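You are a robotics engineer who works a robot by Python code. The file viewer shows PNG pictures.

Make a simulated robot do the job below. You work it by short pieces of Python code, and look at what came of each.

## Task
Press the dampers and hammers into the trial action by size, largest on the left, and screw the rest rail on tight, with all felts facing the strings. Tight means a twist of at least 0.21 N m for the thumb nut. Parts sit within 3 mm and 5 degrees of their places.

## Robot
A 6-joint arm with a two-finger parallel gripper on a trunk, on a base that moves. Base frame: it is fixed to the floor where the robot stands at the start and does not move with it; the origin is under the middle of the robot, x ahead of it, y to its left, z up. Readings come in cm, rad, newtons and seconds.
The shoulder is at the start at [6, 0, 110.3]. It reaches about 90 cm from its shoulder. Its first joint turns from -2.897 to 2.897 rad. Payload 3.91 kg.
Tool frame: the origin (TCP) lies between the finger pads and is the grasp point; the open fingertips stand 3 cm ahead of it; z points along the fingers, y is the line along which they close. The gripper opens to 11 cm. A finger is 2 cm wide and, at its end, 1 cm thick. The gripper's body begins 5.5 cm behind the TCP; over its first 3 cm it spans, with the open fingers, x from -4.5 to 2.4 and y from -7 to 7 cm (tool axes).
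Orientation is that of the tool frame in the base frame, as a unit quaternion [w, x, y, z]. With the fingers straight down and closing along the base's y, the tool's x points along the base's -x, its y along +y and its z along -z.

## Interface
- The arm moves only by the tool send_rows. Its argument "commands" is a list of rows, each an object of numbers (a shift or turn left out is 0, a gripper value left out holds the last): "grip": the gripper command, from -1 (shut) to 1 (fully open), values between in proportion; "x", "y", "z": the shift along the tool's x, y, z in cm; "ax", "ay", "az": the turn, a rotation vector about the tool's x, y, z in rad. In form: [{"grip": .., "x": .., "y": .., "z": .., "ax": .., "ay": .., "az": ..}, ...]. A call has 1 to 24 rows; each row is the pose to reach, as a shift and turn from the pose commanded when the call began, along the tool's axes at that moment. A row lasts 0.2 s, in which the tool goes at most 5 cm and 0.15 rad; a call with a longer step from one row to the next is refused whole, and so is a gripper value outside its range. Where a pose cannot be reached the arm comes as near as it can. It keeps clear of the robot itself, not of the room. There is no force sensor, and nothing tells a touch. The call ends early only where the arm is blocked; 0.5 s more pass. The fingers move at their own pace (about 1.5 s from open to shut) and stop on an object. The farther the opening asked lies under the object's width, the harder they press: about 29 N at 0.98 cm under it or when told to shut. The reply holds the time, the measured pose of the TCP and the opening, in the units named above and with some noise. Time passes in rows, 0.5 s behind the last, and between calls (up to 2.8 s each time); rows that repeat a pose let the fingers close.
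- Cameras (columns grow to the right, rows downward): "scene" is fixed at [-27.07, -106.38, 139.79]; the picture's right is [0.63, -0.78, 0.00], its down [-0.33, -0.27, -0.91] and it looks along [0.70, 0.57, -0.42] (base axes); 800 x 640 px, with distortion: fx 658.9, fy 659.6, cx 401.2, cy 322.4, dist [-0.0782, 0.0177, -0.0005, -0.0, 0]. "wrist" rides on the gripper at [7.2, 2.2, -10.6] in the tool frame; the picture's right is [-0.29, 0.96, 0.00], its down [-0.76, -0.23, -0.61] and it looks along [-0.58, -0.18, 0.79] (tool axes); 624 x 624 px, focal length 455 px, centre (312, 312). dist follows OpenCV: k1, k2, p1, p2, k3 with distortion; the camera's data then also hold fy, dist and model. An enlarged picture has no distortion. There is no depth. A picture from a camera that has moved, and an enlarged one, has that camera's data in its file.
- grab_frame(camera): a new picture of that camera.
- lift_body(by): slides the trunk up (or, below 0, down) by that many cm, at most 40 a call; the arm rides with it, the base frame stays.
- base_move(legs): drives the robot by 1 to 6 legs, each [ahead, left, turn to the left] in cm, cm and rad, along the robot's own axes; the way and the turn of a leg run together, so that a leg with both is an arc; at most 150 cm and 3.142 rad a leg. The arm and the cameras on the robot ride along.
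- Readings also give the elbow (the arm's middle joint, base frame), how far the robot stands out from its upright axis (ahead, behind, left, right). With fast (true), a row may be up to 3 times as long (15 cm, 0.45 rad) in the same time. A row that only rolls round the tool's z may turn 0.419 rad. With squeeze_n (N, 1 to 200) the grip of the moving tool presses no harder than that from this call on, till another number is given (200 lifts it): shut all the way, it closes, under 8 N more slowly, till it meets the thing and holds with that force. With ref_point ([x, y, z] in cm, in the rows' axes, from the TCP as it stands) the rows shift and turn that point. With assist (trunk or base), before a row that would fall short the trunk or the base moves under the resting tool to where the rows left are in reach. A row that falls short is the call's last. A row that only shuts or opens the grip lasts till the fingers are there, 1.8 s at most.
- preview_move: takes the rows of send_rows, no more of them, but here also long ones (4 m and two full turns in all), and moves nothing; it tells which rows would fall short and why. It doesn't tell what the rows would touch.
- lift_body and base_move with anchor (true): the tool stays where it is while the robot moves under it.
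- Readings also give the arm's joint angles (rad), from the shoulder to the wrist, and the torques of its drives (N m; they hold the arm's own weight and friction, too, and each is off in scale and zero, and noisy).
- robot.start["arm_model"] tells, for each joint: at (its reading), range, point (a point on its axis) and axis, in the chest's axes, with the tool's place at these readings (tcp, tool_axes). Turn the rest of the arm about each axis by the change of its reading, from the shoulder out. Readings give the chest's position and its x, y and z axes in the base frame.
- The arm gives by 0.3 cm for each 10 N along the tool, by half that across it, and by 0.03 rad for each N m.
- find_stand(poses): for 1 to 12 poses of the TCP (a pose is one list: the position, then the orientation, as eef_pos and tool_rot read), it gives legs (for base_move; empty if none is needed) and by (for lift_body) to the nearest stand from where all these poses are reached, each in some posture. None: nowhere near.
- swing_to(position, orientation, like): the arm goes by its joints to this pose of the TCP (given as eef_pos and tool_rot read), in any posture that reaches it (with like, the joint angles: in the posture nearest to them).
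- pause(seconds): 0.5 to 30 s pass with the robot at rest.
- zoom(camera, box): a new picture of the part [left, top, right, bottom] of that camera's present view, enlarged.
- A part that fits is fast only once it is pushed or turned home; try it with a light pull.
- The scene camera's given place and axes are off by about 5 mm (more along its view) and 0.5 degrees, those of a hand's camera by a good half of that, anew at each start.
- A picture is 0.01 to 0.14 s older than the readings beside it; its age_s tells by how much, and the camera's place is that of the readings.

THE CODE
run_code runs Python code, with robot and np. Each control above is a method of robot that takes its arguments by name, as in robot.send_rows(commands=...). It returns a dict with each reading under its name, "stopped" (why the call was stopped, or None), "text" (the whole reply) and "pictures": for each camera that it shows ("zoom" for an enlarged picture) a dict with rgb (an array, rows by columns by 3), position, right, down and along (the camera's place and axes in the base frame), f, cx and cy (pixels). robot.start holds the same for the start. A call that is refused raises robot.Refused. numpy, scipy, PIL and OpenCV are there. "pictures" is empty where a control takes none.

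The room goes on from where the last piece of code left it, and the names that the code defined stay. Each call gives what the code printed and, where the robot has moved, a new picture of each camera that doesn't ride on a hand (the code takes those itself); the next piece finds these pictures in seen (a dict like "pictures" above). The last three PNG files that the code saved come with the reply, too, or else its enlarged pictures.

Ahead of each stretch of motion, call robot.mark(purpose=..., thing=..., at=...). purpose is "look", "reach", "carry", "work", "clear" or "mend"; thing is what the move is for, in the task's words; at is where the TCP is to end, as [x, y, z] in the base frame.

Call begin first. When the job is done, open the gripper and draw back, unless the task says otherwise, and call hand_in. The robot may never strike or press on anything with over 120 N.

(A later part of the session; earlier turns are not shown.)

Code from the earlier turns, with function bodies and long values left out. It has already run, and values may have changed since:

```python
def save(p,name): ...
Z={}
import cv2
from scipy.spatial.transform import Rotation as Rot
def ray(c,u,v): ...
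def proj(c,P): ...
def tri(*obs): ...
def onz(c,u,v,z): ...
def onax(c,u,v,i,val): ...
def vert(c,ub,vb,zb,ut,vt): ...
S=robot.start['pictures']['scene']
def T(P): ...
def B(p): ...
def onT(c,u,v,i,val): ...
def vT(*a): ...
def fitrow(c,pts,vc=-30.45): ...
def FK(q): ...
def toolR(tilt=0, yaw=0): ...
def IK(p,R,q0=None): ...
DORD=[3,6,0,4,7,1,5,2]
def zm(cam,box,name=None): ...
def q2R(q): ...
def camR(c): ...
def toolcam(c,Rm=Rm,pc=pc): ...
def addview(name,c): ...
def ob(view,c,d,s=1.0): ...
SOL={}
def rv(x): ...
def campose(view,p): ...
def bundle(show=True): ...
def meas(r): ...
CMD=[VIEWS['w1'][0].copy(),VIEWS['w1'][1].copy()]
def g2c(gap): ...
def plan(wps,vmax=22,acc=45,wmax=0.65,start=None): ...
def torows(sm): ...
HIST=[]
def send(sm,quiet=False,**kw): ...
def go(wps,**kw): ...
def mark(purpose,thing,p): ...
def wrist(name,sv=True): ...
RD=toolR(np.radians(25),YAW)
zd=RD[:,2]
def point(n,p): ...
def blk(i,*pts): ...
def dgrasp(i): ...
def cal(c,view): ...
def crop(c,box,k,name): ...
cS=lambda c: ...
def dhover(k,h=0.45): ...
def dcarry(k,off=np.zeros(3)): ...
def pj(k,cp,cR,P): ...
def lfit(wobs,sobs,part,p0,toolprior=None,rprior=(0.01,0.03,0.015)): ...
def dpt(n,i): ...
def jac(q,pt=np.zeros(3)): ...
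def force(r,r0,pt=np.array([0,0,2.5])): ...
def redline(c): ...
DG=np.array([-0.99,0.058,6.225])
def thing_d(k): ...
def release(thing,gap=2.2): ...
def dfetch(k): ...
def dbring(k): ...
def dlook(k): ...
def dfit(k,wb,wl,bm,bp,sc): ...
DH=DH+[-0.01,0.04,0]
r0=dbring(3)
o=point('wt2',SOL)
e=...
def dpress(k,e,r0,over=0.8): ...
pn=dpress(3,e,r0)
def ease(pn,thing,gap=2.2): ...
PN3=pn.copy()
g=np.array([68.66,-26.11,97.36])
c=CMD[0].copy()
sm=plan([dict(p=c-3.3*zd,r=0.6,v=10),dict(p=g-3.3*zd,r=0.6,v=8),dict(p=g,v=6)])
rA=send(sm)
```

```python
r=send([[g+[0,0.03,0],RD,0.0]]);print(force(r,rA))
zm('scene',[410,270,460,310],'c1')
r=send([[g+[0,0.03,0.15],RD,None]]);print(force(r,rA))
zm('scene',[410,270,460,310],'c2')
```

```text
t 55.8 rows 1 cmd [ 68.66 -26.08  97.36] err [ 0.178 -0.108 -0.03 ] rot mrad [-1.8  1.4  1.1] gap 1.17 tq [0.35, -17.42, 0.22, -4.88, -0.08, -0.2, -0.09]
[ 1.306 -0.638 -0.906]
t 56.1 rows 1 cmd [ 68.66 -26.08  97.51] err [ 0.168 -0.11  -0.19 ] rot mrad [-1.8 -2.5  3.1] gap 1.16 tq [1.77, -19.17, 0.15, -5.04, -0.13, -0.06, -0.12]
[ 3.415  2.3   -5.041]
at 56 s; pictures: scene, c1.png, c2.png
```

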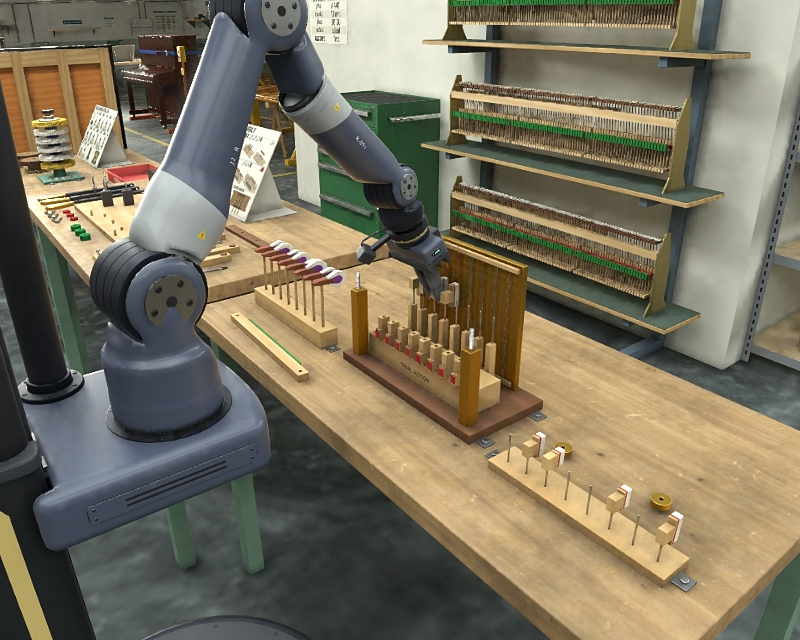

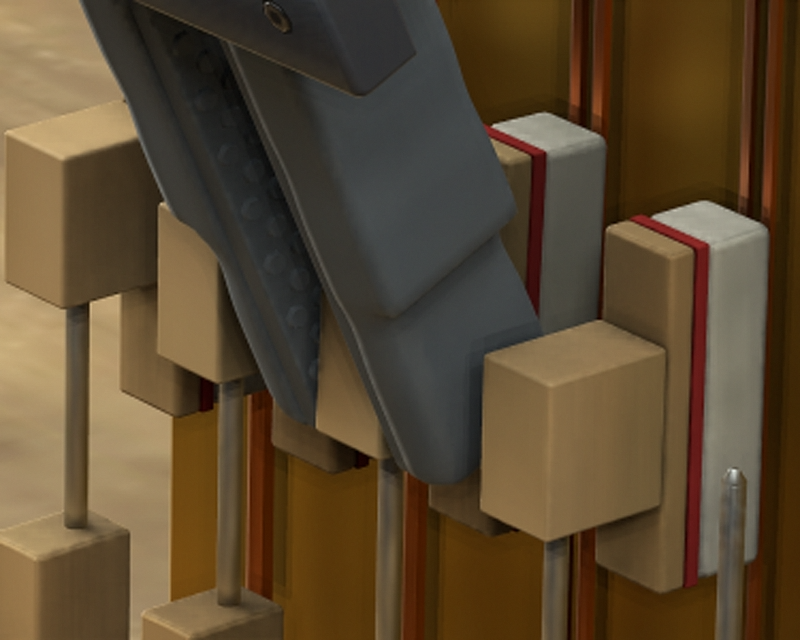

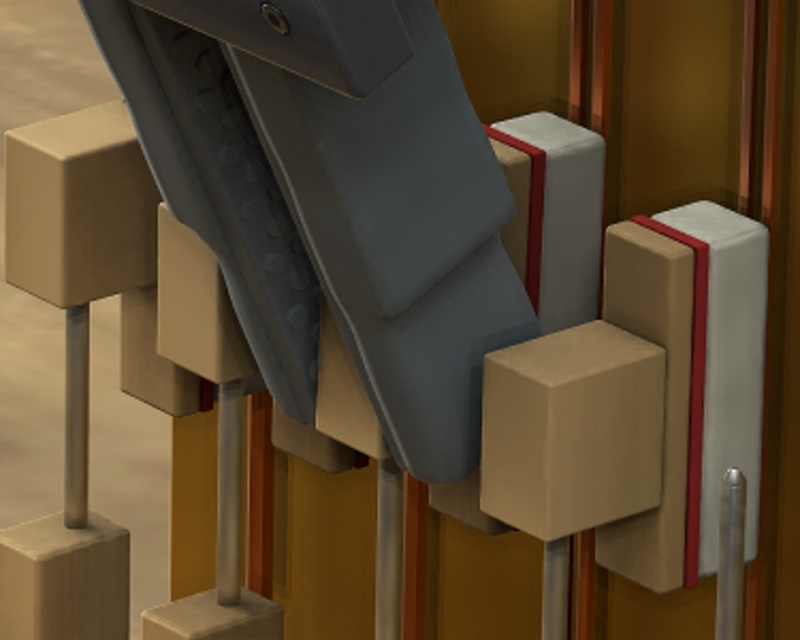

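```python
mark('clear',thing_d(2),g-6*zd)
send([[g+[0,0.0,0.0],RD,2.2]],quiet=True)
dfetch(4)
DH=DH+[-0.02,0.03,0]
r0=dbring(4)
```

```text
t 62.1 rows 22 cmd [ 57.336 -81.71   87.563] err [ 0.069 -0.178  0.117] rot mrad [2.1 1.9 2. ] gap 1.17 tq [1.85, -24.84, 0.14, -7.69, 0.31, -0.92, -0.05]
t 66.6 rows 20 cmd [ 68.598 -32.091  99.28 ] err [ 0.073 -0.208  0.18 ] rot mrad [-3.5 -0.8  0.7] gap 1.17 tq [1.27, -16.64, 0.07, -5.48, 0.06, -0.67, -0.13]
pred {'wt4': [330.0, 433.0], 'wt5': [510.0, 516.0], 'wt6': [697.0, 603.0]}
at 67 s; pictures: scene, wa.png, ga.png
```

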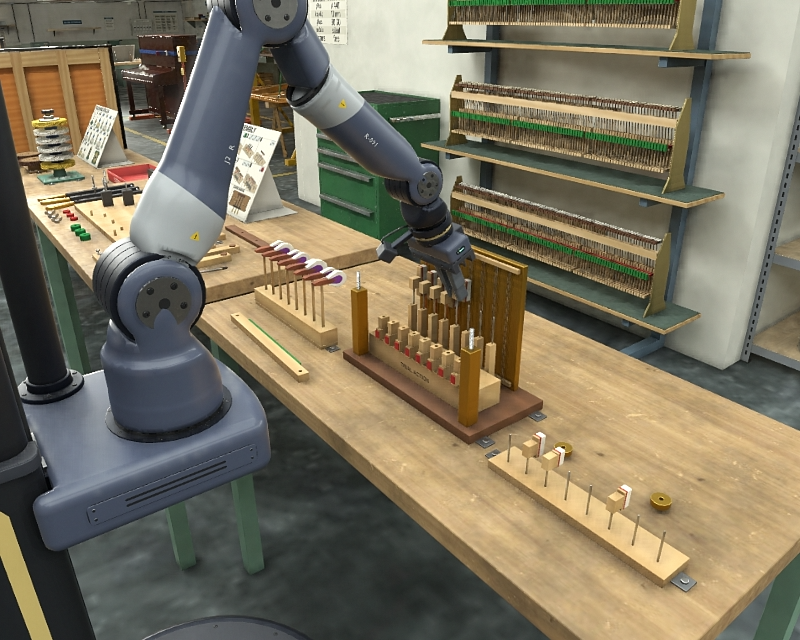

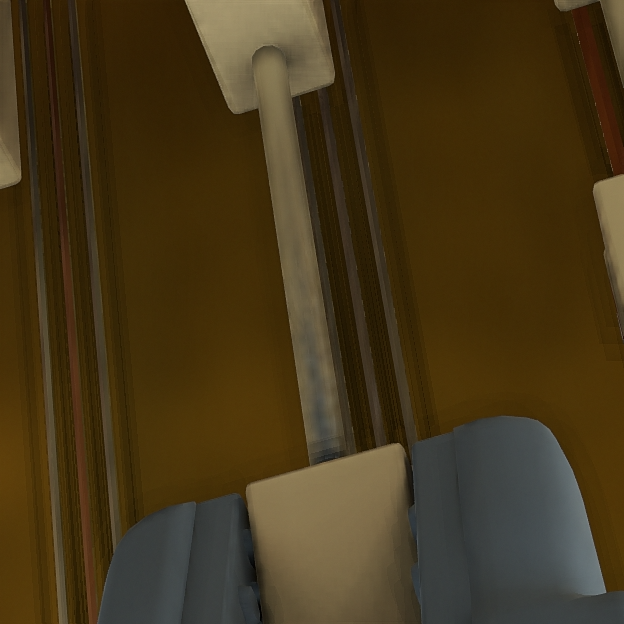

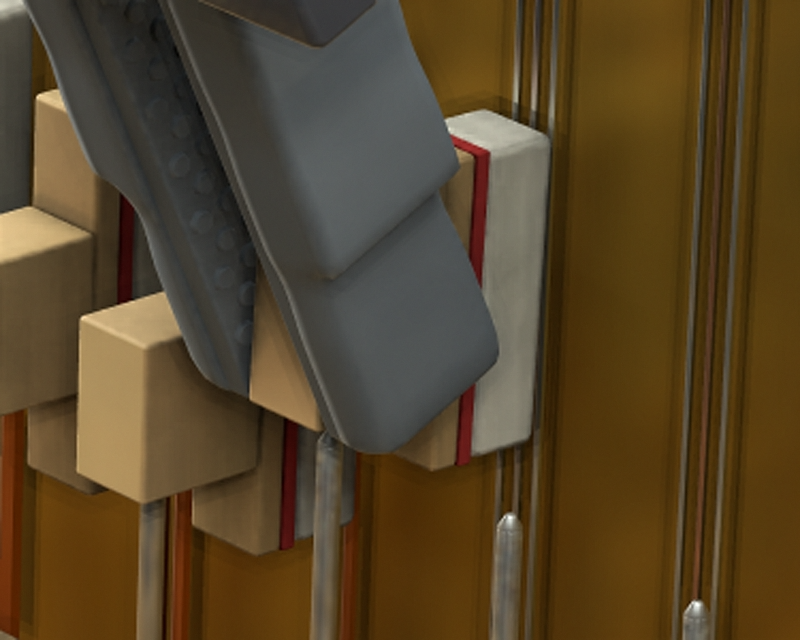

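```python
def shift(a,b,box):
    x0,y0,x1,y1=box
    g=lambda c:cv2.cvtColor(c['rgb'],cv2.COLOR_RGB2GRAY).astype(np.float32)
    t=g(a)[y0:y1,x0:x1];m=20;s=g(b)[y0-m:y1+m,x0-m:x1+m]
    res=cv2.matchTemplate(s,t,cv2.TM_CCOEFF_NORMED);_,mx,_,loc=cv2.minMaxLoc(res);return loc[0]-m,loc[1]-m,round(mx,2)
def dzoom(k):
    u,v=proj(S,B(point(f'wt{k}',SOL)+[0.45,0.25,-0.5]));return zm('scene',[u-17,v-22,u+28,v+17])
def dseat(k,e,r0):
    pn=dpress(k,e,r0);a=dzoom(k)
    r=go([dict(p=pn+[0,0,0.17],v=4)]);F=force(r,r0);b=dzoom(k);sh=shift(a,b,(250,380,520,580));print('pull F',F,'shift px',sh)
    assert F[2]<-1.5 and abs(sh[1])<4
    mark('clear',thing_d(k),pn-6*zd)
    send([[pn,RD,2.2]],quiet=True)
e=dfit(4,(269,57),(325,440),(246,485),(403,442),{'|wt4':(328,470),'wt5':(510,514),'wt6':(697,602),'.b+':(249,400),'.b-':(321,432),'.st':(483,152),'.sb':(463,464)})
dseat(4,e,r0)
dfetch(5)
DH=DH+[0,-0.03,0]
r0=dbring(5)
```

```text
res [-1.0, 0.1, 0.9, 0.0, -0.5, 0.8, 0.4, -0.6, -0.3, 0.0, -0.2, 0.7, 0.0, -0.3, 1.9, -2.1, 0.5, -1.4, -2.7, 4.5, 0.1, -0.8]
tool-cmd [-0.01  -0.13   0.137] [-4.2  0.8  0.4] part-target [0.09  0.069 0.326] +- [0.019 0.013 0.017] rot [-1. 17.  2.] in tool [0.395 0.014 3.28 ]
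t 68.1 rows 7 cmd [ 68.528 -32.16   96.534] err [-0.022 -0.096  0.906] rot mrad [ -2.6 -12.9   2.7] gap 1.17 tq [2.68, -5.67, 0.17, 0.26, -0.35, 0.97, -0.11]
press F [-3.031  2.873 22.521] seat 97.33379497041139
t 69.0 rows 2 cmd [ 68.528 -32.16   97.605] err [ 0.091 -0.223  0.105] rot mrad [-2.  -0.6  3.1] gap 1.17 tq [2.36, -17.15, 0.08, -5.56, -0.12, -0.41, -0.11]
pull F [ 1.012  2.132 -1.333] shift px (1, -10, 0.96)
Traceback (most recent call last):
  File "code38", line 16, in <module>
    dseat(4,e,r0)
    ~~~~~^^^^^^^^
  File "code38", line 12, in dseat
    assert F[2]<-1.5 and abs(sh[1])<4
           ^^^^^^^^^^^^^^^^^^^^^^^^^^
AssertionError
at 69 s; pictures: scene, 114_zoom.png, 116_zoom.png
```

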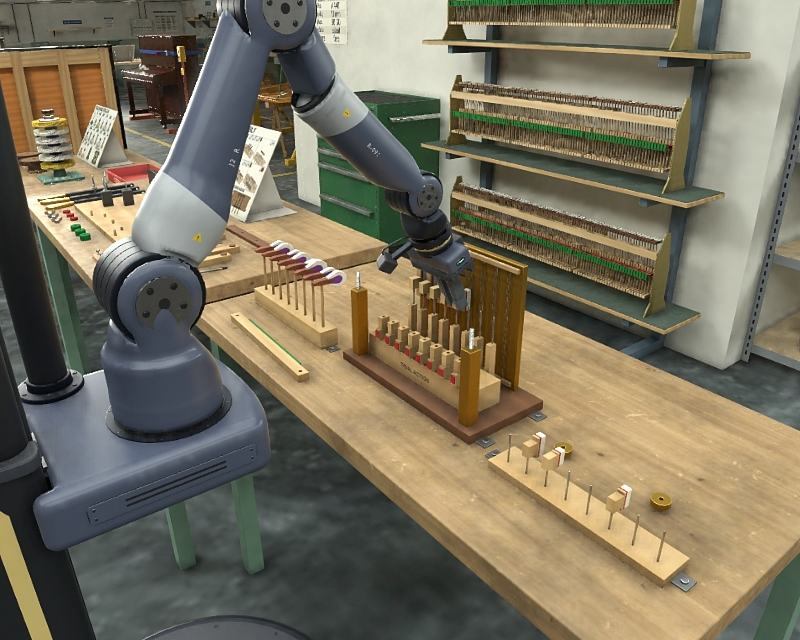

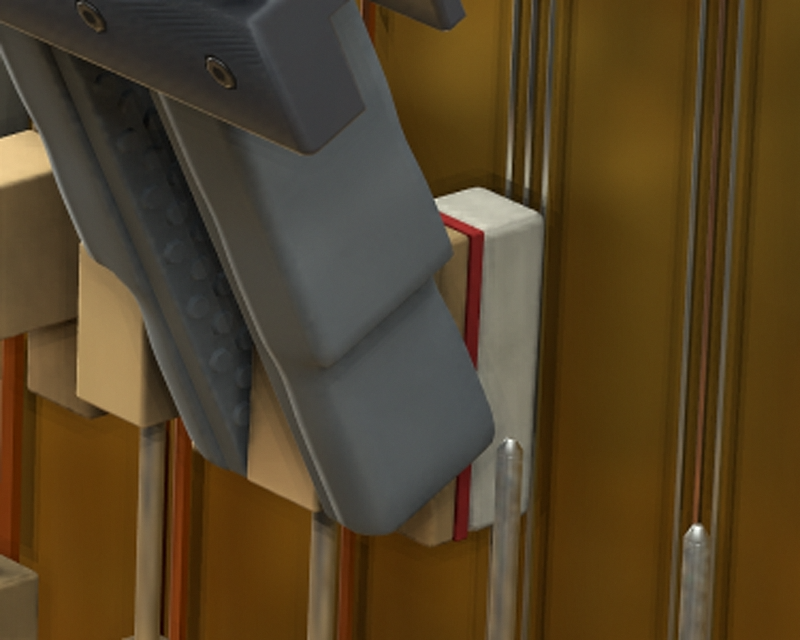

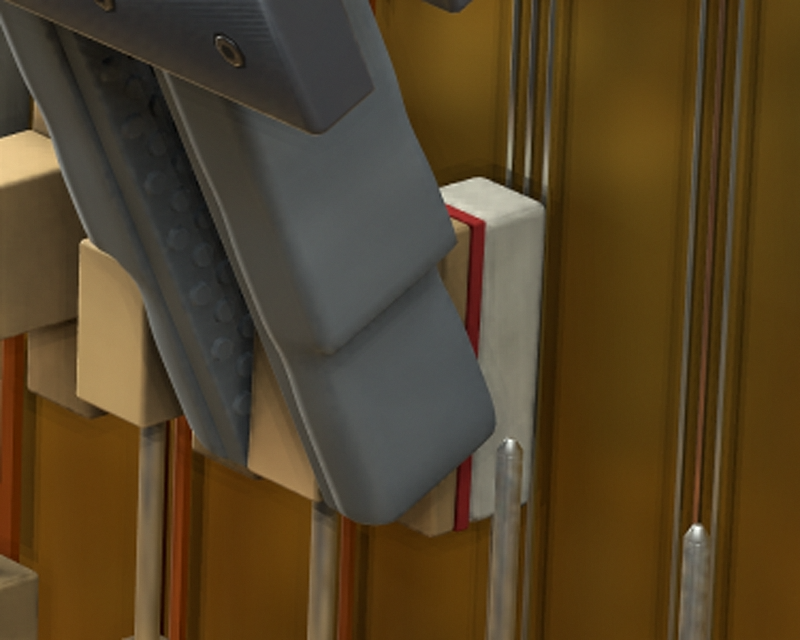

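```python
def stripe(c,x0=440,x1=500):
    im=c['rgb'].astype(float);m=(im[...,0]>60)&(im[...,0]>2.4*im[...,1])&(im[...,2]>0.8*im[...,1]);m[:,:x0]=0;m[:,x1:]=0
    ys=np.where(m.sum(1)>=7)[0]
    ys2=ys[(ys>ys.min()+40)&(ys<ys.max()-6)];xs=np.array([np.where(m[y])[0].mean() for y in ys2]);ok=np.array([m[y].sum()>=10 for y in ys2])
    a=np.polyfit(ys2[ok],xs[ok],1);return int(ys.max()),round(a[0],4),round(np.polyval(a,400),1)
def wrench(r,r0,pt=np.array([0,0,2.5])):
    ix=[0,1,3,4,5,6];J=jac(r['joint angles'],pt)[:,ix];dt=(np.array(r['joint torques'])-r0['joint torques'])[ix]
    return -np.linalg.solve(J.T,dt)
mark('mend',thing_d(4),CMD[0]-[0,0,0.2])
print(stripe(dzoom(4)))
p=CMD[0].copy()
for z in (97.4,97.1,96.7,96.25):
    r=go([dict(p=[p[0],p[1],z],v=3)]);c=dzoom(4);print('   F',force(r,r0),wrench(r,r0),stripe(c))
save(c,'c1.png');zm('wrist',[235,110,375,250],'wa')
```

```text
(527, np.float64(-0.056), np.float64(468.5))
t 69.4 rows 1 cmd [ 68.528 -32.16   97.4  ] err [ 0.06  -0.138  0.01 ] rot mrad [-1.6 -0.5  1.2] gap 1.17 tq [1.48, -16.03, 0.33, -5.15, -0.24, -0.44, -0.05]
   F [0.038 0.495 1.173] [-0.415 -0.734  0.826  1.061 -0.276  0.585] (536, np.float64(-0.0555), np.float64(468.8))
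t 69.8 rows 1 cmd [ 68.528 -32.16   97.1  ] err [ 0.072 -0.145  0.29 ] rot mrad [-1.4 -2.5  1.2] gap 1.17 tq [1.21, -13.39, 0.07, -3.33, -0.17, -0.12, -0.04]
   F [ 0.138 -0.053  6.396] [ 0.453 -1.272  6.633  1.016  0.16   0.578] (540, np.float64(-0.0543), np.float64(469.3))
t 70.2 rows 1 cmd [ 68.528 -32.16   96.7  ] err [ 0.072 -0.145  0.66 ] rot mrad [ -1.9 -10.8  -1.2] gap 1.17 tq [1.48, -8.57, 0.13, -1.19, -0.03, 0.54, -0.09]
   F [-2.062  0.456 16.544] [-2.094  0.11  16.52   0.262 -0.022  0.17 ] (540, np.float64(-0.048), np.float64(470.3))
t 70.8 rows 2 cmd [ 68.528 -32.16   96.25 ] err [ 0.084 -0.153  1.1  ] rot mrad [ -2.1 -17.2   2.6] gap 1.17 tq [2.62, -4.52, 0.33, 1.14, -0.21, 1.16, -0.13]
   F [-2.713  2.708 24.708] [-2.471  2.564 24.893  0.133  0.135  0.065] (539, np.float64(-0.0416), np.float64(472.6))
at 71 s; pictures: scene, c1.png, wa.png
```

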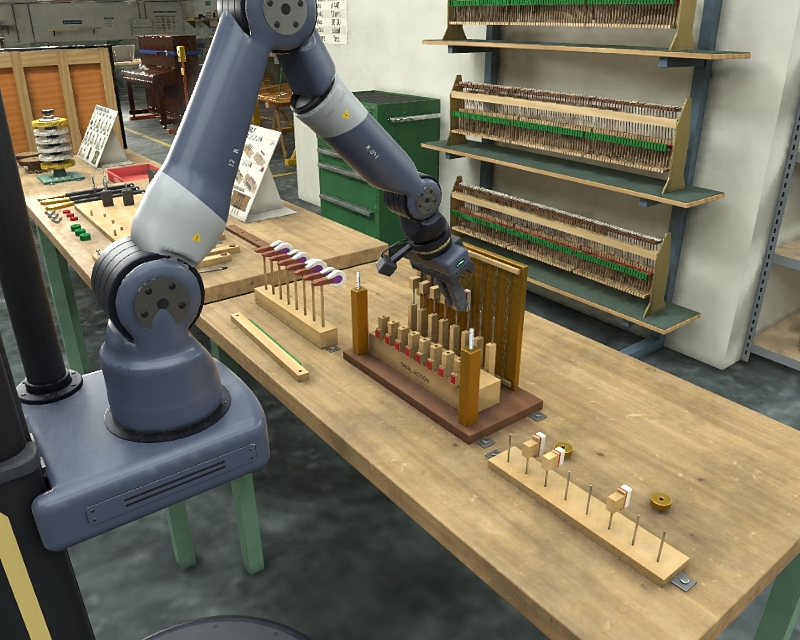

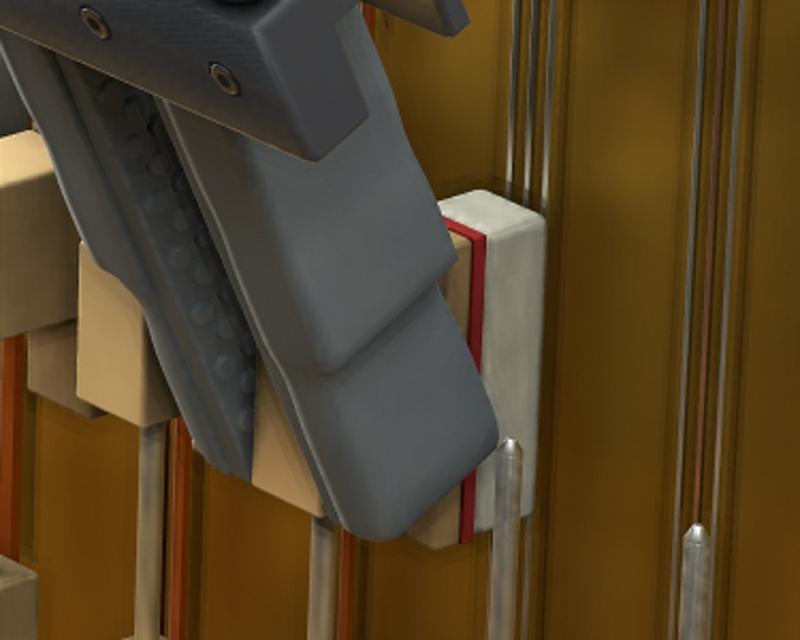

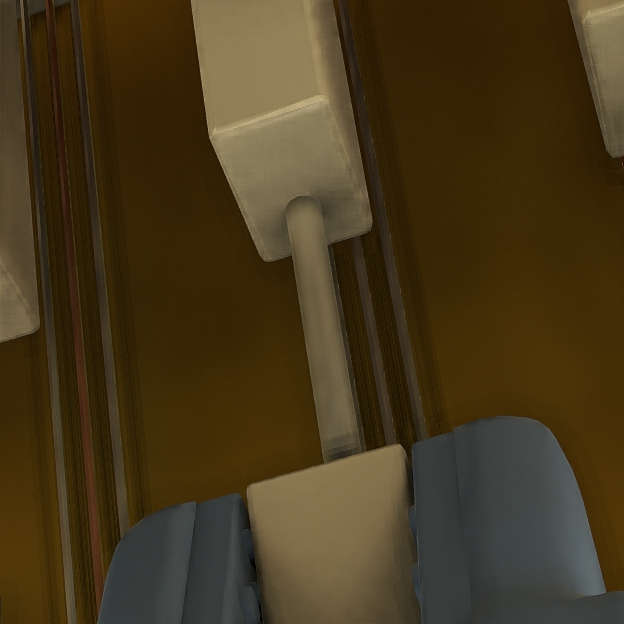

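```python
for z in (96.9,97.33,97.5):
    r=go([dict(p=[p[0],p[1],z],v=3)]);c=dzoom(4);print('   F',force(r,r0),wrench(r,r0),stripe(c))
save(c,'c1.png');zm('wrist',[235,110,375,250],'wa')
```

```text
t 71.4 rows 2 cmd [ 68.528 -32.16   96.9  ] err [ 0.091 -0.14   0.47 ] rot mrad [-0.6 -8.7  1.1] gap 1.17 tq [0.85, -11.83, 0.24, -2.19, -0.15, 0.61, -0.03]
   F [ 0.963 -0.778  9.165] [ 0.32  -2.16   8.672  1.164 -0.386  0.668] (540, np.float64(-0.0488), np.float64(471.6))
t 72.1 rows 2 cmd [ 68.528 -32.16   97.33 ] err [ 0.07  -0.135  0.08 ] rot mrad [-1.8  1.4  1.1] gap 1.17 tq [1.34, -15.56, 0.32, -5.05, -0.13, -0.46, -0.07]
   F [-0.519  0.201  2.268] [-0.905 -0.65   1.974  0.728 -0.232  0.407] (539, np.float64(-0.0561), np.float64(468.5))
t 72.8 rows 1 cmd [ 68.528 -32.16   97.5  ] err [ 0.108 -0.167  0.15 ] rot mrad [-1.8  1.4  1.1] gap 1.17 tq [1.35, -16.99, 0.03, -5.73, -0.17, -0.56, -0.09]
   F [ 0.16   0.222 -0.771] [-0.42  -0.65  -1.215  0.786 -0.343  0.414] (528, np.float64(-0.0578), np.float64(468.8))
at 73 s; pictures: scene, c1.png, wa.png
```

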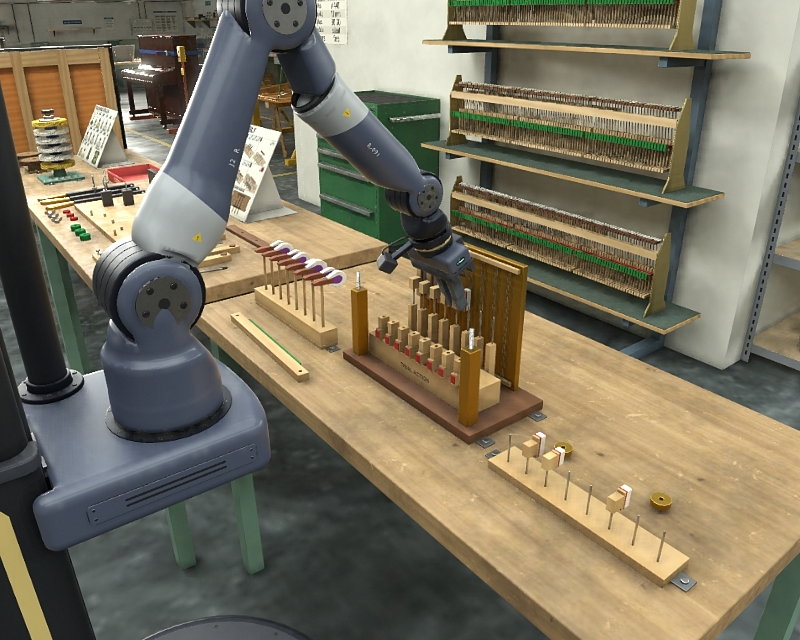

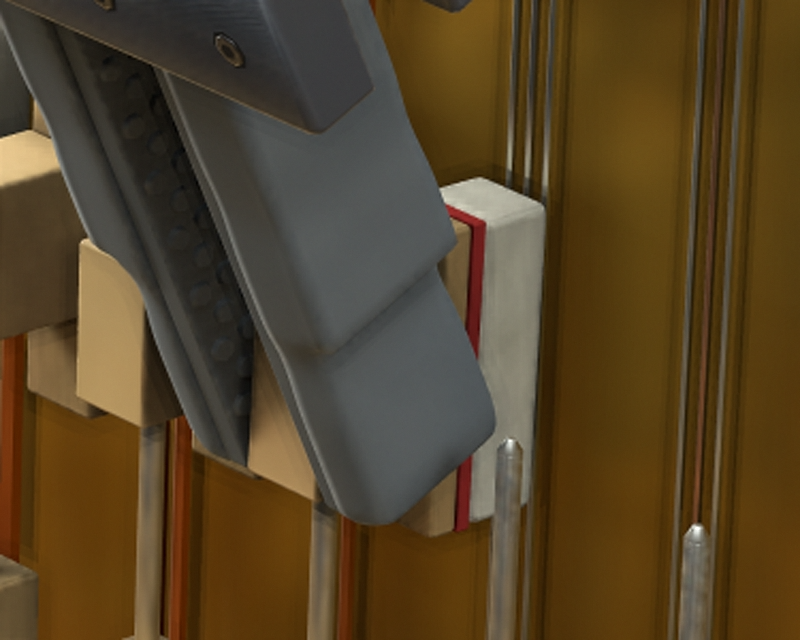

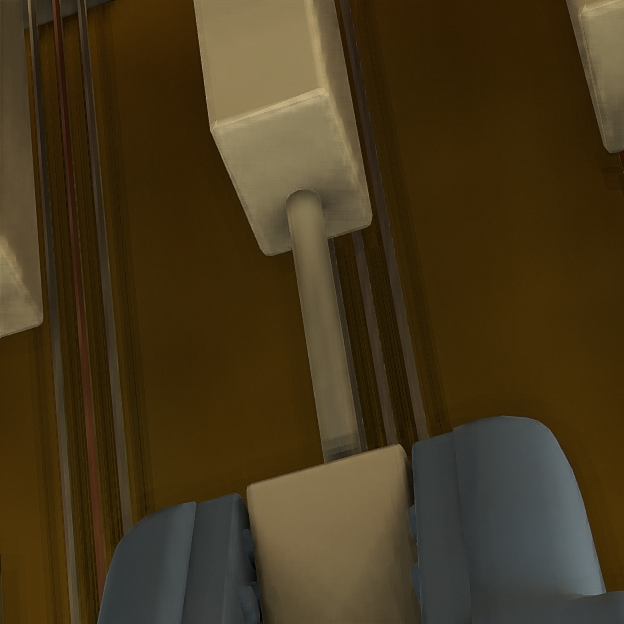

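```python
kS1=zm('scene',[405,268,455,308]);kS2=zm('scene',[410,270,460,310]);kW1=zm('wrist',[330,80,600,350]);kW2=zm('wrist',[230,80,500,350])
def dot(**k): return {'.'+n.replace('m','-').replace('p','+'):v for n,v in k.items()}
hv3=(np.array([68.638,-29.12,99.28])+[-0.05,-0.2,0.15],RD);pn3=(PN3+[-0.05,-0.2,0.15],RD);big=(0.1,0.1,0.1)
print('#2');lfit([(kW1,{**dot(bm=(306,99),bp=(394,73),tm=(349,198),tp=(442,174),fm=(342,286),fp=(426,265)),'|wt1':(328,82),'wb2':(101,42),'|wt2':(129,145)})],[(kS1,{**dot(bp=(233,384),bm=(295,414),tp=(234,236),tm=(297,264),fm=(411,229),fp=(353,202),sb=(437,497)),'|wt1':(307,430),'wb0':(152,555),'wb1':(305,634)})],lambda n:dpt(n,6),point('wt1',SOL)-[0,0,1.5],hv3,big)
print('#3');lfit([(kW1,{**dot(bm=(95,161),bp=(177,138),tm=(120,265),tp=(208,242),fm=(135,339),fp=(214,321)),'|wt1':(328,82),'wb2':(101,42),'|wt2':(129,145)})],[(kS1,{**dot(bp=(391,459),bm=(456,490),tp=(398,306),tm=(464,335),sb=(596,563)),'|.sb':(603,410),'|wt2':(466,510),'wb0':(152,555),'wb1':(305,634)})],lambda n:dpt(n,0),point('wt2',SOL)-[0,0,1.5],hv3,big)
print('#4');lfit([(kW2,{**dot(bm=(139,328),bp=(220,307),tm=(155,444),tp=(239,424),fm=(189,505),fp=(266,488)),'|wt3':(185,308),'wb3':(168,188),'wb2':(352,131),'|wt2':(385,253),'wb1':(553,72)})],[(kS2,{**dot(bp=(480,509),bm=(549,541),tp=(483,355),tm=(552,387),fm=(666,349),fp=(601,321),st=(703,247),sb=(690,587)),'|wt3':(555,560),'wt4':(734,467),'wb0':(75,524),'wb1':(228,602)})],lambda n:dpt(n,4),point('wt3',SOL)-[0,0,1.5],pn3,big)
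c=dzoom(4);save(c,'c1.png');Z['c1']=c
zm('wrist',[240,130,420,310],'wb')
```

```text
#2
res [0.5, 0.5, 1.7, 0.2, -0.1, 0.2, -1.5, -1.1, 0.6, 0.5, -1.2, -0.0, 1.1, 0.0, -1.3, 0.2, 0.1, 0.0, 0.5, -0.3, 1.1, 0.7, 1.2, -0.7, -1.6, 0.1, 0.4, -0.5, -2.0, -1.8, 0.2, 2.5, -0.5, 0.0, 0.0, 0.5, -0.5, -1.2]
tool-cmd [0.03  2.824 1.937] [ 0.3  0.1 -0. ] part-target [0.044 0.016 0.002] +- [0.027 0.025 0.021] rot [  9. -19.   0.] in tool [1.171 6.064 4.956]
#3
res [-0.5, 1.4, 0.4, 0.3, 1.8, -0.4, -1.9, -0.3, 1.4, 1.0, -1.5, -0.6, 1.0, 0.0, -1.2, -0.9, 0.3, 0.0, 0.9, -1.0, 0.7, 0.2, 1.4, 0.1, -2.4, 0.9, -1.1, 0.5, 0.7, 0.0, -1.1, 0.0, 0.1, 0.3, -0.4, -1.4]
tool-cmd [0.03  2.828 1.991] [-1.4  1.6  1.2] part-target [0.035 0.006 0.005] +- [0.024 0.021 0.02 ] rot [ 9. 17. -2.] in tool [1.188 3.056 4.996]
#4
res [-0.5, 2.2, 0.6, 0.4, -0.7, 0.1, -0.9, -1.4, 1.4, 0.7, 0.2, -0.7, 0.4, 0.0, -1.0, -0.9, 0.8, 0.3, 1.4, 0.0, -1.6, -0.3, 0.5, -0.1, -0.7, 0.4, 2.3, 0.3, -1.6, -1.6, 1.6, -0.4, 1.2, -2.0, -3.3, 4.0, -0.6, 0.1, -0.7, 0.0, -0.0, 2.7, 0.3, -1.3, -0.2, -2.1]
tool-cmd [ 0.023  2.9   -0.095] [-4.4  0.6  2.4] part-target [ 0.052  0.005 -0.03 ] +- [0.019 0.017 0.015] rot [ 1. -7.  4.] in tool [ 0.312 -0.012  3.147]
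at 73 s; pictures: c1.png, wb.png
```

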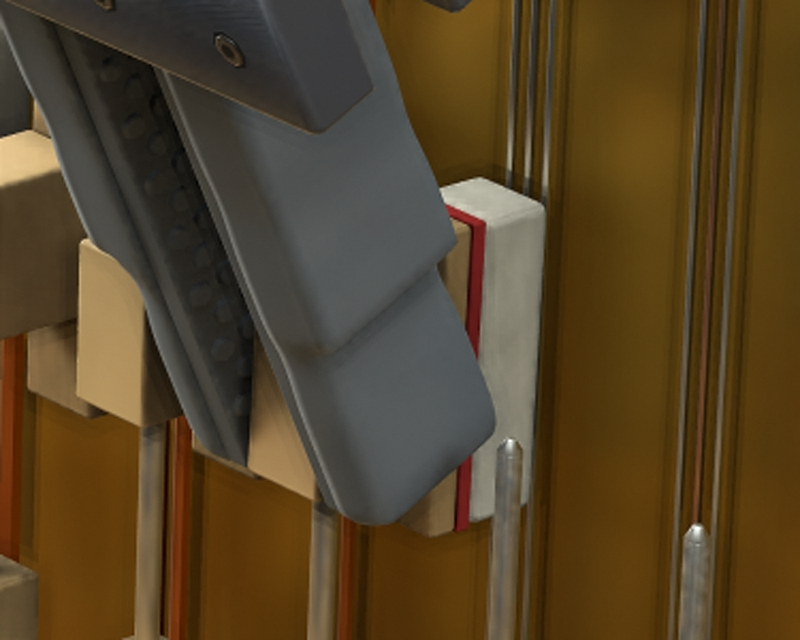

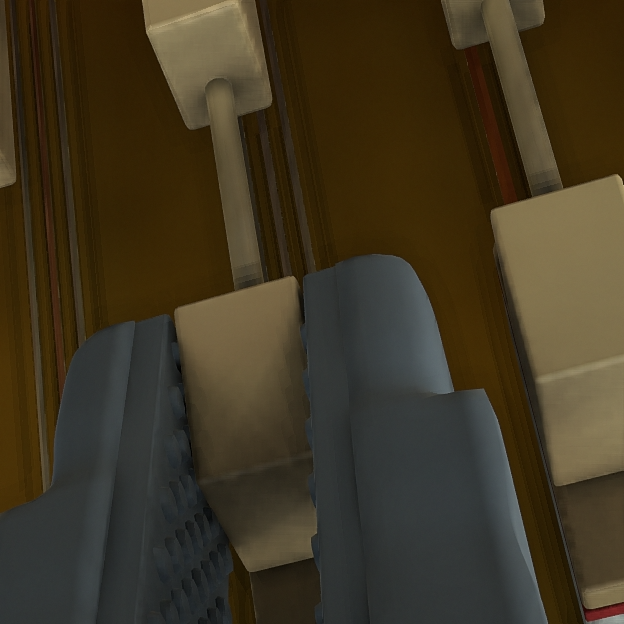

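```python
lfit([(Z['wb'],{**dot(bm=(174,309),bp=(296,277),fm=(250,573)),'wb4':(221,87),'|wt4':(247,278),'|wt3':(545,180)})],[(Z['c1'],{**dot(bp=(247,466),bm=(318,501),st=(480,222),sb=(462,530)),'|wt4':(324,560),'wt5':(510,439),'wt6':(697,525)})],lambda n:dpt(n,7),point('wt4',SOL)-[0,0,1.5],None,(0.01,0.1,0.015))
for c_,R_,r_ in HIST:
    p_,Rr=meas(r_);print(r_['t'],c_,p_-c_,(1000*Rot.from_matrix(Rr@R_.T).as_rotvec()).round(0),r_['joint torques'])
```

```text
res [-0.7, 1.2, 0.6, -0.5, 0.0, -0.3, -2.0, 0.2, 1.6, 0.0, 0.3, 0.0, 2.3, -1.0, 0.8, -2.1, -2.5, 4.2, -0.8, -0.9, 1.2, 0.0, 0.5, -0.4, 0.8, 0.6]
tool-cmd [ 0.002 -0.167  0.178] [-4.3  1.   0.4] part-target [ 0.025 -0.046  0.119] +- [0.019 0.014 0.017] rot [-0. 13. -8.] in tool [0.387 0.004 3.248]
6.6 [ 54.871 -67.491  92.739] [0.233 0.048 0.071] [ 3. -0.  0.] [1.49, -19.47, 0.41, -4.75, 0.19, -0.06, 0.0]
8.7 [ 57.444 -67.31   87.563] [ 0.047 -0.133  0.047] [6. 2. 3.] [1.09, -20.62, 0.31, -4.49, 0.24, -0.1, -0.08]
13.6 [ 68.619 -20.256  99.466] [ 0.001 -0.182  0.134] [ 1. -0. -0.] [0.89, -17.27, 0.3, -5.55, -0.19, -0.41, -0.08]
14.3 [ 68.674 -20.113  99.016] [-0.007 -0.18  -0.136] [ 0. -0.  2.] [0.9, -17.27, 0.31, -5.49, -0.13, -0.52, -0.06]
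15.3 [ 68.711 -20.092  97.766] [ 0.153 -0.122  0.014] [-0. -0.  4.] [0.91, -17.05, 0.23, -5.77, -0.03, -0.29, -0.09]
15.9 [ 68.711 -20.092  97.066] [ 0.002 -0.22   0.344] [-0. -7. -1.] [-0.25, -13.7, 0.21, -3.17, 0.4, 0.19, -0.12]
16.5 [ 68.711 -20.092  96.566] [-0.029 -0.217  0.844] [  1. -15.  -1.] [-0.17, -7.85, 0.06, -0.86, 0.35, 0.44, -0.05]
17.1 [ 68.711 -20.092  97.5  ] [-0.008 -0.222 -0.09 ] [-0. -7. -1.] [0.54, -19.39, 0.24, -6.17, 0.0, -0.38, -0.07]
17.7 [ 68.711 -20.092  97.5  ] [ 0.039 -0.118  0.09 ] [-1. -2.  1.] [0.97, -16.93, 0.23, -5.74, -0.04, -0.37, -0.15]
23.2 [ 57.363 -78.11   87.563] [ 0.033 -0.086  0.147] [ 5. -2.  1.] [2.61, -23.63, 0.04, -7.5, 0.22, -0.97, -0.13]
27.8 [ 68.69  -23.158  99.28 ] [-0.028 -0.047  0.05 ] [-1. -0. -1.] [0.48, -16.01, 0.05, -6.15, -0.18, -0.57, -0.04]
29.4 [ 68.662 -23.098  96.669] [-0.006 -0.253  0.731] [  0. -15.   1.] [1.4, -8.69, 0.32, -1.08, 0.04, 0.48, 0.01]
30.0 [ 68.662 -23.098  97.385] [ 0.014 -0.248  0.025] [-1. -9.  1.] [1.5, -17.06, 0.18, -5.49, -0.12, -0.21, -0.09]
30.6 [ 68.662 -23.098  97.385] [ 0.056 -0.166  0.145] [-2.  3.  1.] [0.97, -16.46, 0.36, -5.69, 0.01, -0.38, -0.13]
35.1 [ 57.527 -56.51   87.563] [-0.017 -0.125  0.037] [2. 6. 2.] [2.0, -18.19, 0.01, -4.59, 0.07, -0.41, -0.05]
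39.0 [ 68.669 -26.159  99.28 ] [ 0.241 -0.073 -0.01 ] [2. 4. 2.] [1.53, -16.29, 0.07, -5.59, 0.05, -0.6, -0.15]
40.5 [ 68.578 -26.128  96.539] [ 0.127 -0.061  0.861] [ -0. -13.   1.] [1.05, -6.58, 0.36, 0.89, -0.01, 1.37, -0.07]
41.4 [ 68.578 -26.128  97.52 ] [ 0.102 -0.128 -0.05 ] [-3.  1. -1.] [1.15, -16.82, 0.19, -4.72, -0.05, -0.03, -0.12]
42.0 [ 68.578 -26.128  97.52 ] [ 0.045 -0.235  0.18 ] [-4.  3. -1.] [1.38, -17.16, -0.08, -5.37, 0.07, -0.42, -0.12]
46.6 [ 57.418 -70.91   87.563] [ 0.043 -0.151  0.037] [4. 2. 5.] [2.35, -21.61, 0.0, -6.58, 0.17, -0.87, -0.05]
50.8 [ 68.638 -29.12   99.28 ] [-0.03  -0.199  0.11 ] [0. 2. 2.] [0.74, -16.26, 0.22, -5.88, -0.1, -0.44, -0.05]
52.4 [ 68.607 -29.072  96.481] [ 0.106 -0.13   1.019] [ -1. -15.  -1.] [0.1, -5.54, 0.0, 0.41, 0.09, 1.15, 0.01]
53.4 [ 68.607 -29.072  97.345] [ 0.077 -0.095  0.115] [-2.  4.  1.] [1.15, -16.68, 0.29, -5.63, 0.08, -0.44, -0.09]
55.3 [ 68.66 -26.11  97.36] [ 0.13  -0.388  0.13 ] [-2.  4.  1.] [0.78, -17.17, 0.46, -5.04, 0.0, -0.58, -0.11]
55.8 [ 68.66 -26.08  97.36] [ 0.178 -0.108 -0.03 ] [-2.  1.  1.] [0.35, -17.42, 0.22, -4.88, -0.08, -0.2, -0.09]
56.1 [ 68.66 -26.08  97.51] [ 0.168 -0.11  -0.19 ] [-2. -3.  3.] [1.77, -19.17, 0.15, -5.04, -0.13, -0.06, -0.12]
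56.8 [ 68.66 -26.11  97.36] [ 0.034 -0.164  0.12 ] [-2. -3.  3.] [0.88, -16.2, 0.2, -5.87, 0.03, -0.44, -0.13]
62.1 [ 57.336 -81.71   87.563] [ 0.069 -0.178  0.117] [2. 2. 2.] [1.85, -24.84, 0.14, -7.69, 0.31, -0.92, -0.05]
66.6 [ 68.598 -32.091  99.28 ] [ 0.073 -0.208  0.18 ] [-4. -1.  1.] [1.27, -16.64, 0.07, -5.48, 0.06, -0.67, -0.13]
68.1 [ 68.528 -32.16   96.534] [-0.022 -0.096  0.906] [ -3. -13.   3.] [2.68, -5.67, 0.17, 0.26, -0.35, 0.97, -0.11]
69.0 [ 68.528 -32.16   97.605] [ 0.091 -0.223  0.105] [-2. -1.  3.] [2.36, -17.15, 0.08, -5.56, -0.12, -0.41, -0.11]
69.4 [ 68.528 -32.16   97.4  ] [ 0.06  -0.138  0.01 ] [-2. -1.  1.] [1.48, -16.03, 0.33, -5.15, -0.24, -0.44, -0.05]
69.8 [ 68.528 -32.16   97.1  ] [ 0.072 -0.145  0.29 ] [-1. -2.  1.] [1.21, -13.39, 0.07, -3.33, -0.17, -0.12, -0.04]
70.2 [ 68.528 -32.16   96.7  ] [ 0.072 -0.145  0.66 ] [ -2. -11.  -1.] [1.48, -8.57, 0.13, -1.19, -0.03, 0.54, -0.09]
70.8 [ 68.528 -32.16   96.25 ] [ 0.084 -0.153  1.1  ] [ -2. -17.   3.] [2.62, -4.52, 0.33, 1.14, -0.21, 1.16, -0.13]
71.4 [ 68.528 -32.16   96.9  ] [ 0.091 -0.14   0.47 ] [-1. -9.  1.] [0.85, -11.83, 0.24, -2.19, -0.15, 0.61, -0.03]
72.1 [ 68.528 -32.16   97.33 ] [ 0.07  -0.135  0.08 ] [-2.  1.  1.] [1.34, -15.56, 0.32, -5.05, -0.13, -0.46, -0.07]
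72.8 [ 68.528 -32.16   97.5  ] [ 0.108 -0.167  0.15 ] [-2.  1.  1.] [1.35, -16.99, 0.03, -5.73, -0.17, -0.56, -0.09]
at 73 s; pictures: none, as the robot has not moved
```

```python
p=CMD[0]+[0.03,0.065,0]
mark('mend',thing_d(4),[p[0],p[1],97.36])
r=go([dict(p=[p[0],p[1],98.6],v=4)]);r0=r
r=go([dict(p=[p[0],p[1],96.6],v=2.6)]);c=dzoom(4);print('   F',force(r,r0),stripe(c))
r=go([dict(p=[p[0],p[1],97.45],v=3)]);c=dzoom(4);print('   F',force(r,r0),stripe(c))
save(c,'c1.png');zm('wrist',[235,110,375,250],'wa')
```

```text
t 73.4 rows 2 cmd [ 68.558 -32.095  98.6  ] err [ 0.04 -0.2   0.1 ] rot mrad [-1.8  1.4  1.1] gap 1.17 tq [1.67, -16.83, 0.06, -5.69, -0.01, -0.49, -0.15]
t 74.6 rows 5 cmd [ 68.558 -32.095  96.6  ] err [ 0.04  -0.159  0.79 ] rot mrad [ -2.3 -14.8   2.8] gap 1.17 tq [0.47, -6.8, 0.22, -0.08, 0.07, 0.98, -0.12]
   F [-2.158 -2.311 20.418] (534, np.float64(-0.0446), np.float64(467.3))
t 75.2 rows 2 cmd [ 68.558 -32.095  97.45 ] err [ 0.059 -0.155 -0.05 ] rot mrad [-2.6 -8.9  0.7] gap 1.17 tq [0.68, -17.38, 0.24, -4.73, -0.03, 0.0, -0.05]
   F [ 3.453 -1.968 -2.118] (533, np.float64(-0.0432), np.float64(467.3))
at 75 s; pictures: scene, c1.png, wa.png
```

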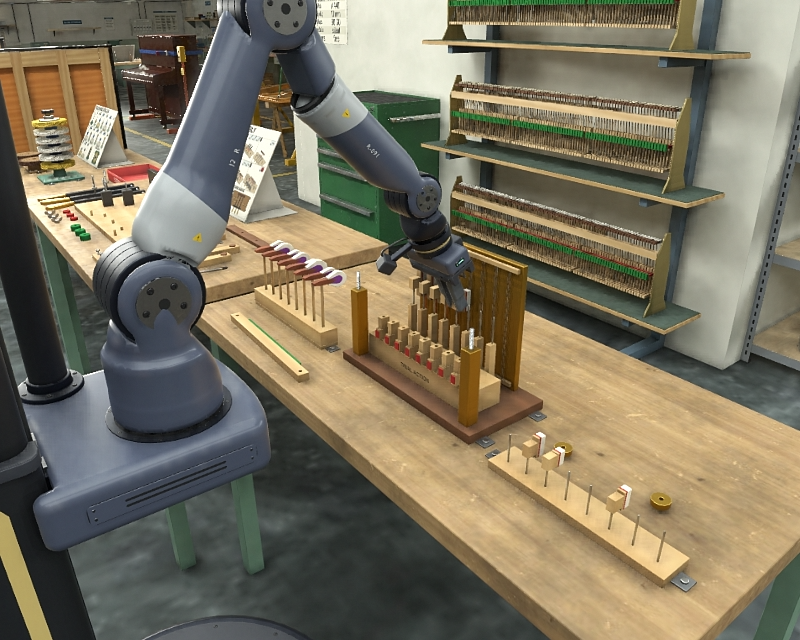

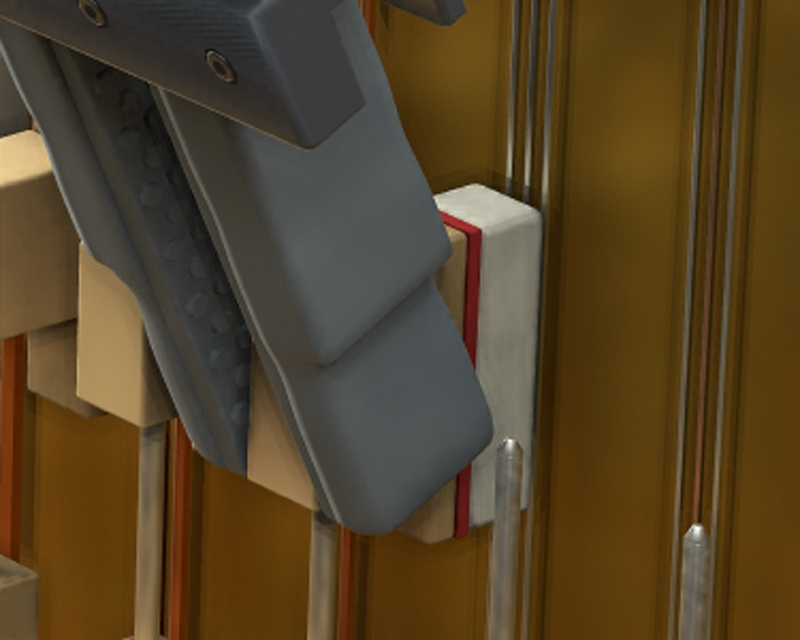

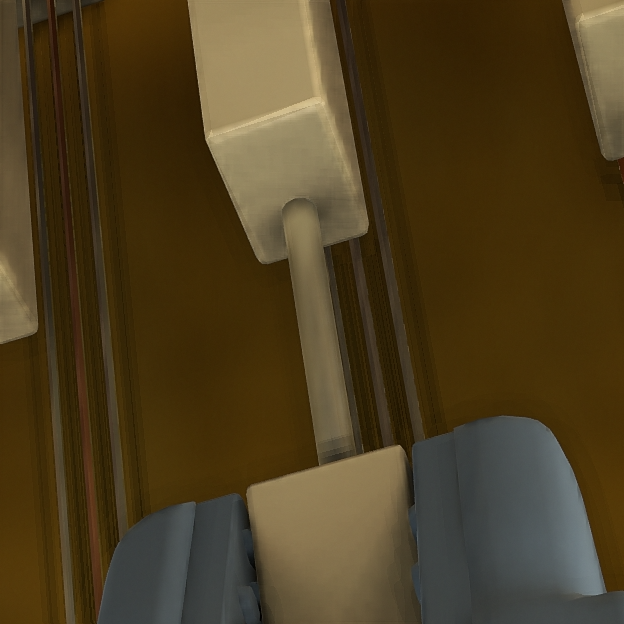

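```python
def dseat(k,e,r0):
    d=e[0]-[0.045,0.005,0];assert np.abs(d[:2]).max()<0.25 and d[2]>0.1
    p=CMD[0]-[d[0],d[1],0];seat=CMD[0][2]-d[2]-1.59
    mark('work',thing_d(k),[p[0],p[1],seat])
    r=go([dict(p=p-[0,0,max(d[2]-0.12,0.05)],v=1.2,r=0.05),dict(p=[p[0],p[1],seat-0.76],v=2.6)]);F=force(r,r0);a=dzoom(k);print('press F',F,'seat',seat,stripe(a))
    assert 11<F[2]<29
    z0=seat-0.76+F[2]/26
    r=go([dict(p=[p[0],p[1],z0+0.08],v=3)]);F=force(r,r0);b=dzoom(k);sh=shift(a,b,(250,380,520,580));print('pull F',F,'shift px',sh,stripe(b))
    assert F[2]<-1.2 and abs(sh[1])<3
    mark('clear',thing_d(k),CMD[0]-6*zd)
    send([[CMD[0].copy(),RD,2.2]],quiet=True)
mark('clear',thing_d(4),CMD[0]-6*zd)
send([[CMD[0].copy(),RD,2.2]],quiet=True)
dfetch(5)
DH=DH+[-0.01,-0.03,0];print(DH)
r0=dbring(5)
```

```text
t 79.7 rows 16 cmd [ 57.499 -60.11   87.563] err [ 0.005 -0.158  0.097] rot mrad [6.2 0.4 2.9] gap 1.18 tq [1.93, -19.04, 0.06, -5.1, 0.14, -0.58, -0.05]
[-0.936  0.175  3.33 ]
t 83.1 rows 15 cmd [ 68.567 -35.122  99.28 ] err [-0.003 -0.31   0.12 ] rot mrad [ 2.7 -0.   0.1] gap 1.17 tq [0.56, -15.87, -0.01, -6.06, -0.09, -0.39, -0.04]
pred {'wt5': [327.0, 441.0], 'wt6': [514.0, 528.0], 'wt7': [709.0, 618.0]}
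at 83 s; pictures: scene, wa.png, ga.png
```

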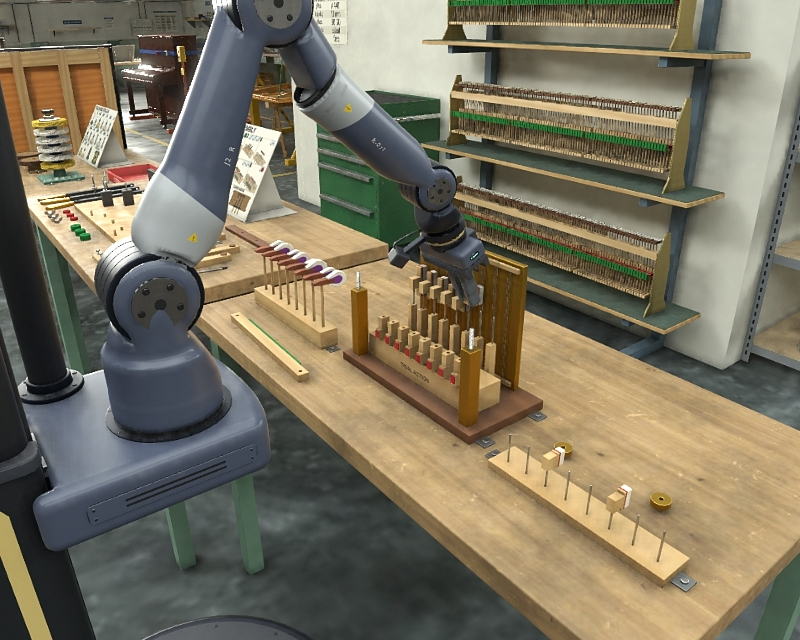

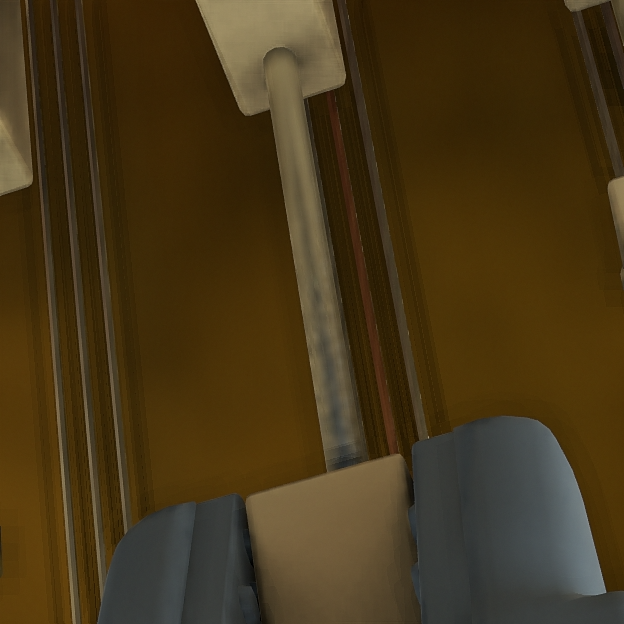

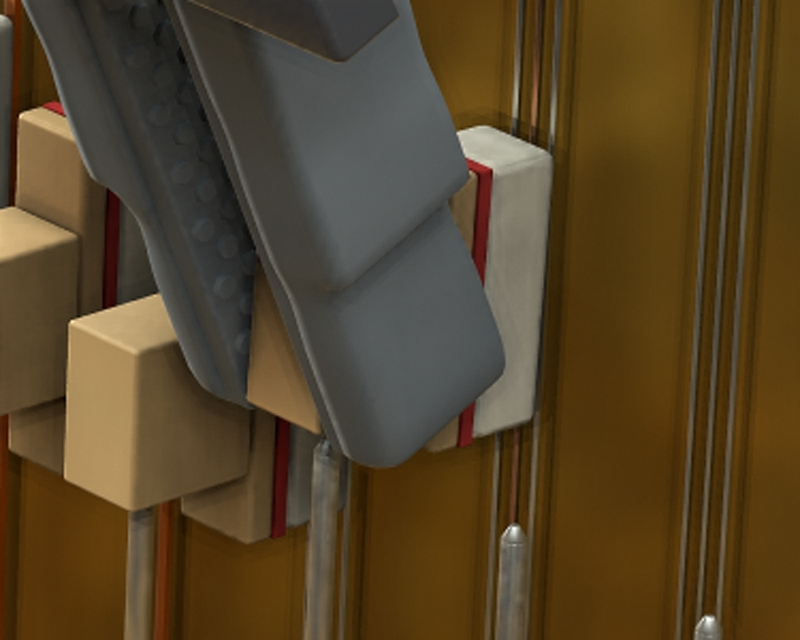

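```python
def dfit(k,wb,wl,bm,bp,sc):
    return lfit([(Z['wa'],{f'wb{k}':wb,f'|wt{k}':wl,'.b-':bm,'.b+':bp})],[(Z['ga'],sc)],lambda n:dpt(n,DORD[k]),point(f'wt{k}',SOL),None,(0.005,0.05,0.01))
def dseat(k,e,r0):
    d=e[0]-[0.045,0.005,0];assert np.abs(d[:2]).max()<0.25 and d[2]>0.1
    lean=max(e[3][1]-0.015,0) if e[3][1]>0.025 else 0
    R=rv([0,-lean,0])@CMD[1];p=CMD[0]-[d[0],d[1],0]+(CMD[1]-R)@e[2];seat=p[2]-d[2]-1.59
    mark('work',thing_d(k),[p[0],p[1],seat])
    r=go([dict(p=p-[0,0,max(d[2]-0.12,0.05)],R=R,v=1.2 if lean==0 else 2.2,r=0.05),dict(p=[p[0],p[1],seat-0.76],v=2.6)]);F=force(r,r0);a=dzoom(k);print('press F',F,'seat',seat)
    assert 11<F[2]<29
    z0=seat-0.76+F[2]/26
    r=go([dict(p=[p[0],p[1],z0+0.08],v=3)]);F=force(r,r0);b=dzoom(k);sh=shift(a,b,(250,380,520,580));print('pull F',F,'shift px',sh)
    assert F[2]<-1.2 and abs(sh[1])<3
    mark('clear',thing_d(k),CMD[0]-6*zd)
    send([[CMD[0].copy(),CMD[1],2.2]],quiet=True)
def dfetch(k):
    i=DORD[k];g=point(f'dp{i}',SOL)+DG;c=CMD[0].copy()
    mark('reach',thing_d(k),g)
    sm=plan([dict(p=c-6.5*zd,r=2.5,v=15),dict(p=[60,min(g[1]+8,-52),103.6],R=RD,r=6),dict(p=g+[-1.6,0,5.5],r=2.5),dict(p=g,v=9)])
    r=send(sm+[[g,RD,0.0]])
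    assert 1.0<r['finger_gap']<1.3
    return r
e=dfit(5,(281,58),(343,448),(245,497),(403,453),{'|wt5':(325,480),'wt6':(514,525),'wt7':(709,616),'.b+':(246,403),'.b-':(321,435),'.st':(486,169),'.sb':(464,446)})
dseat(5,e,r0)
dfetch(6)
r0=dbring(6)
```

```text
res [-0.1, 0.0, 0.1, 0.0, -0.6, 0.6, 0.4, -0.5, -0.0, 0.0, 0.1, 0.5, -0.0, 0.1, 2.0, -3.3, 0.8, -1.4, -3.7, 5.7, 0.8, -1.0]
tool-cmd [-0.038 -0.227  0.114] [-1.4  0.1  0.2] part-target [-0.005 -0.053  0.455] +- [0.019 0.013 0.017] rot [-1. 17.  4.] in tool [0.385 0.009 3.119]
t 85.0 rows 7 cmd [ 68.617 -35.063  96.476] err [-0.062 -0.205  0.924] rot mrad [  0.3 -16.9   1.1] gap 1.17 tq [1.22, -7.48, 0.31, -0.23, -0.2, 0.79, -0.12]
press F [ 0.892  1.241 16.372] seat 97.23562773546928
t 85.5 rows 2 cmd [ 68.617 -35.063  97.185] err [-0.042 -0.201  0.225] rot mrad [-0.2 -8.7 -0.8] gap 1.17 tq [1.15, -15.36, 0.27, -4.57, -0.15, -0.08, -0.02]
pull F [2.89  0.947 0.231] shift px (0, 0, 0.99)
Traceback (most recent call last):
  File "code45", line 24, in <module>
    dseat(5,e,r0)
    ~~~~~^^^^^^^^
  File "code45", line 13, in dseat
    assert F[2]<-1.2 and abs(sh[1])<3
           ^^^^^^^^^^^^^^^^^^^^^^^^^^
AssertionError
at 86 s; pictures: scene, 157_zoom.png, 159_zoom.png
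```

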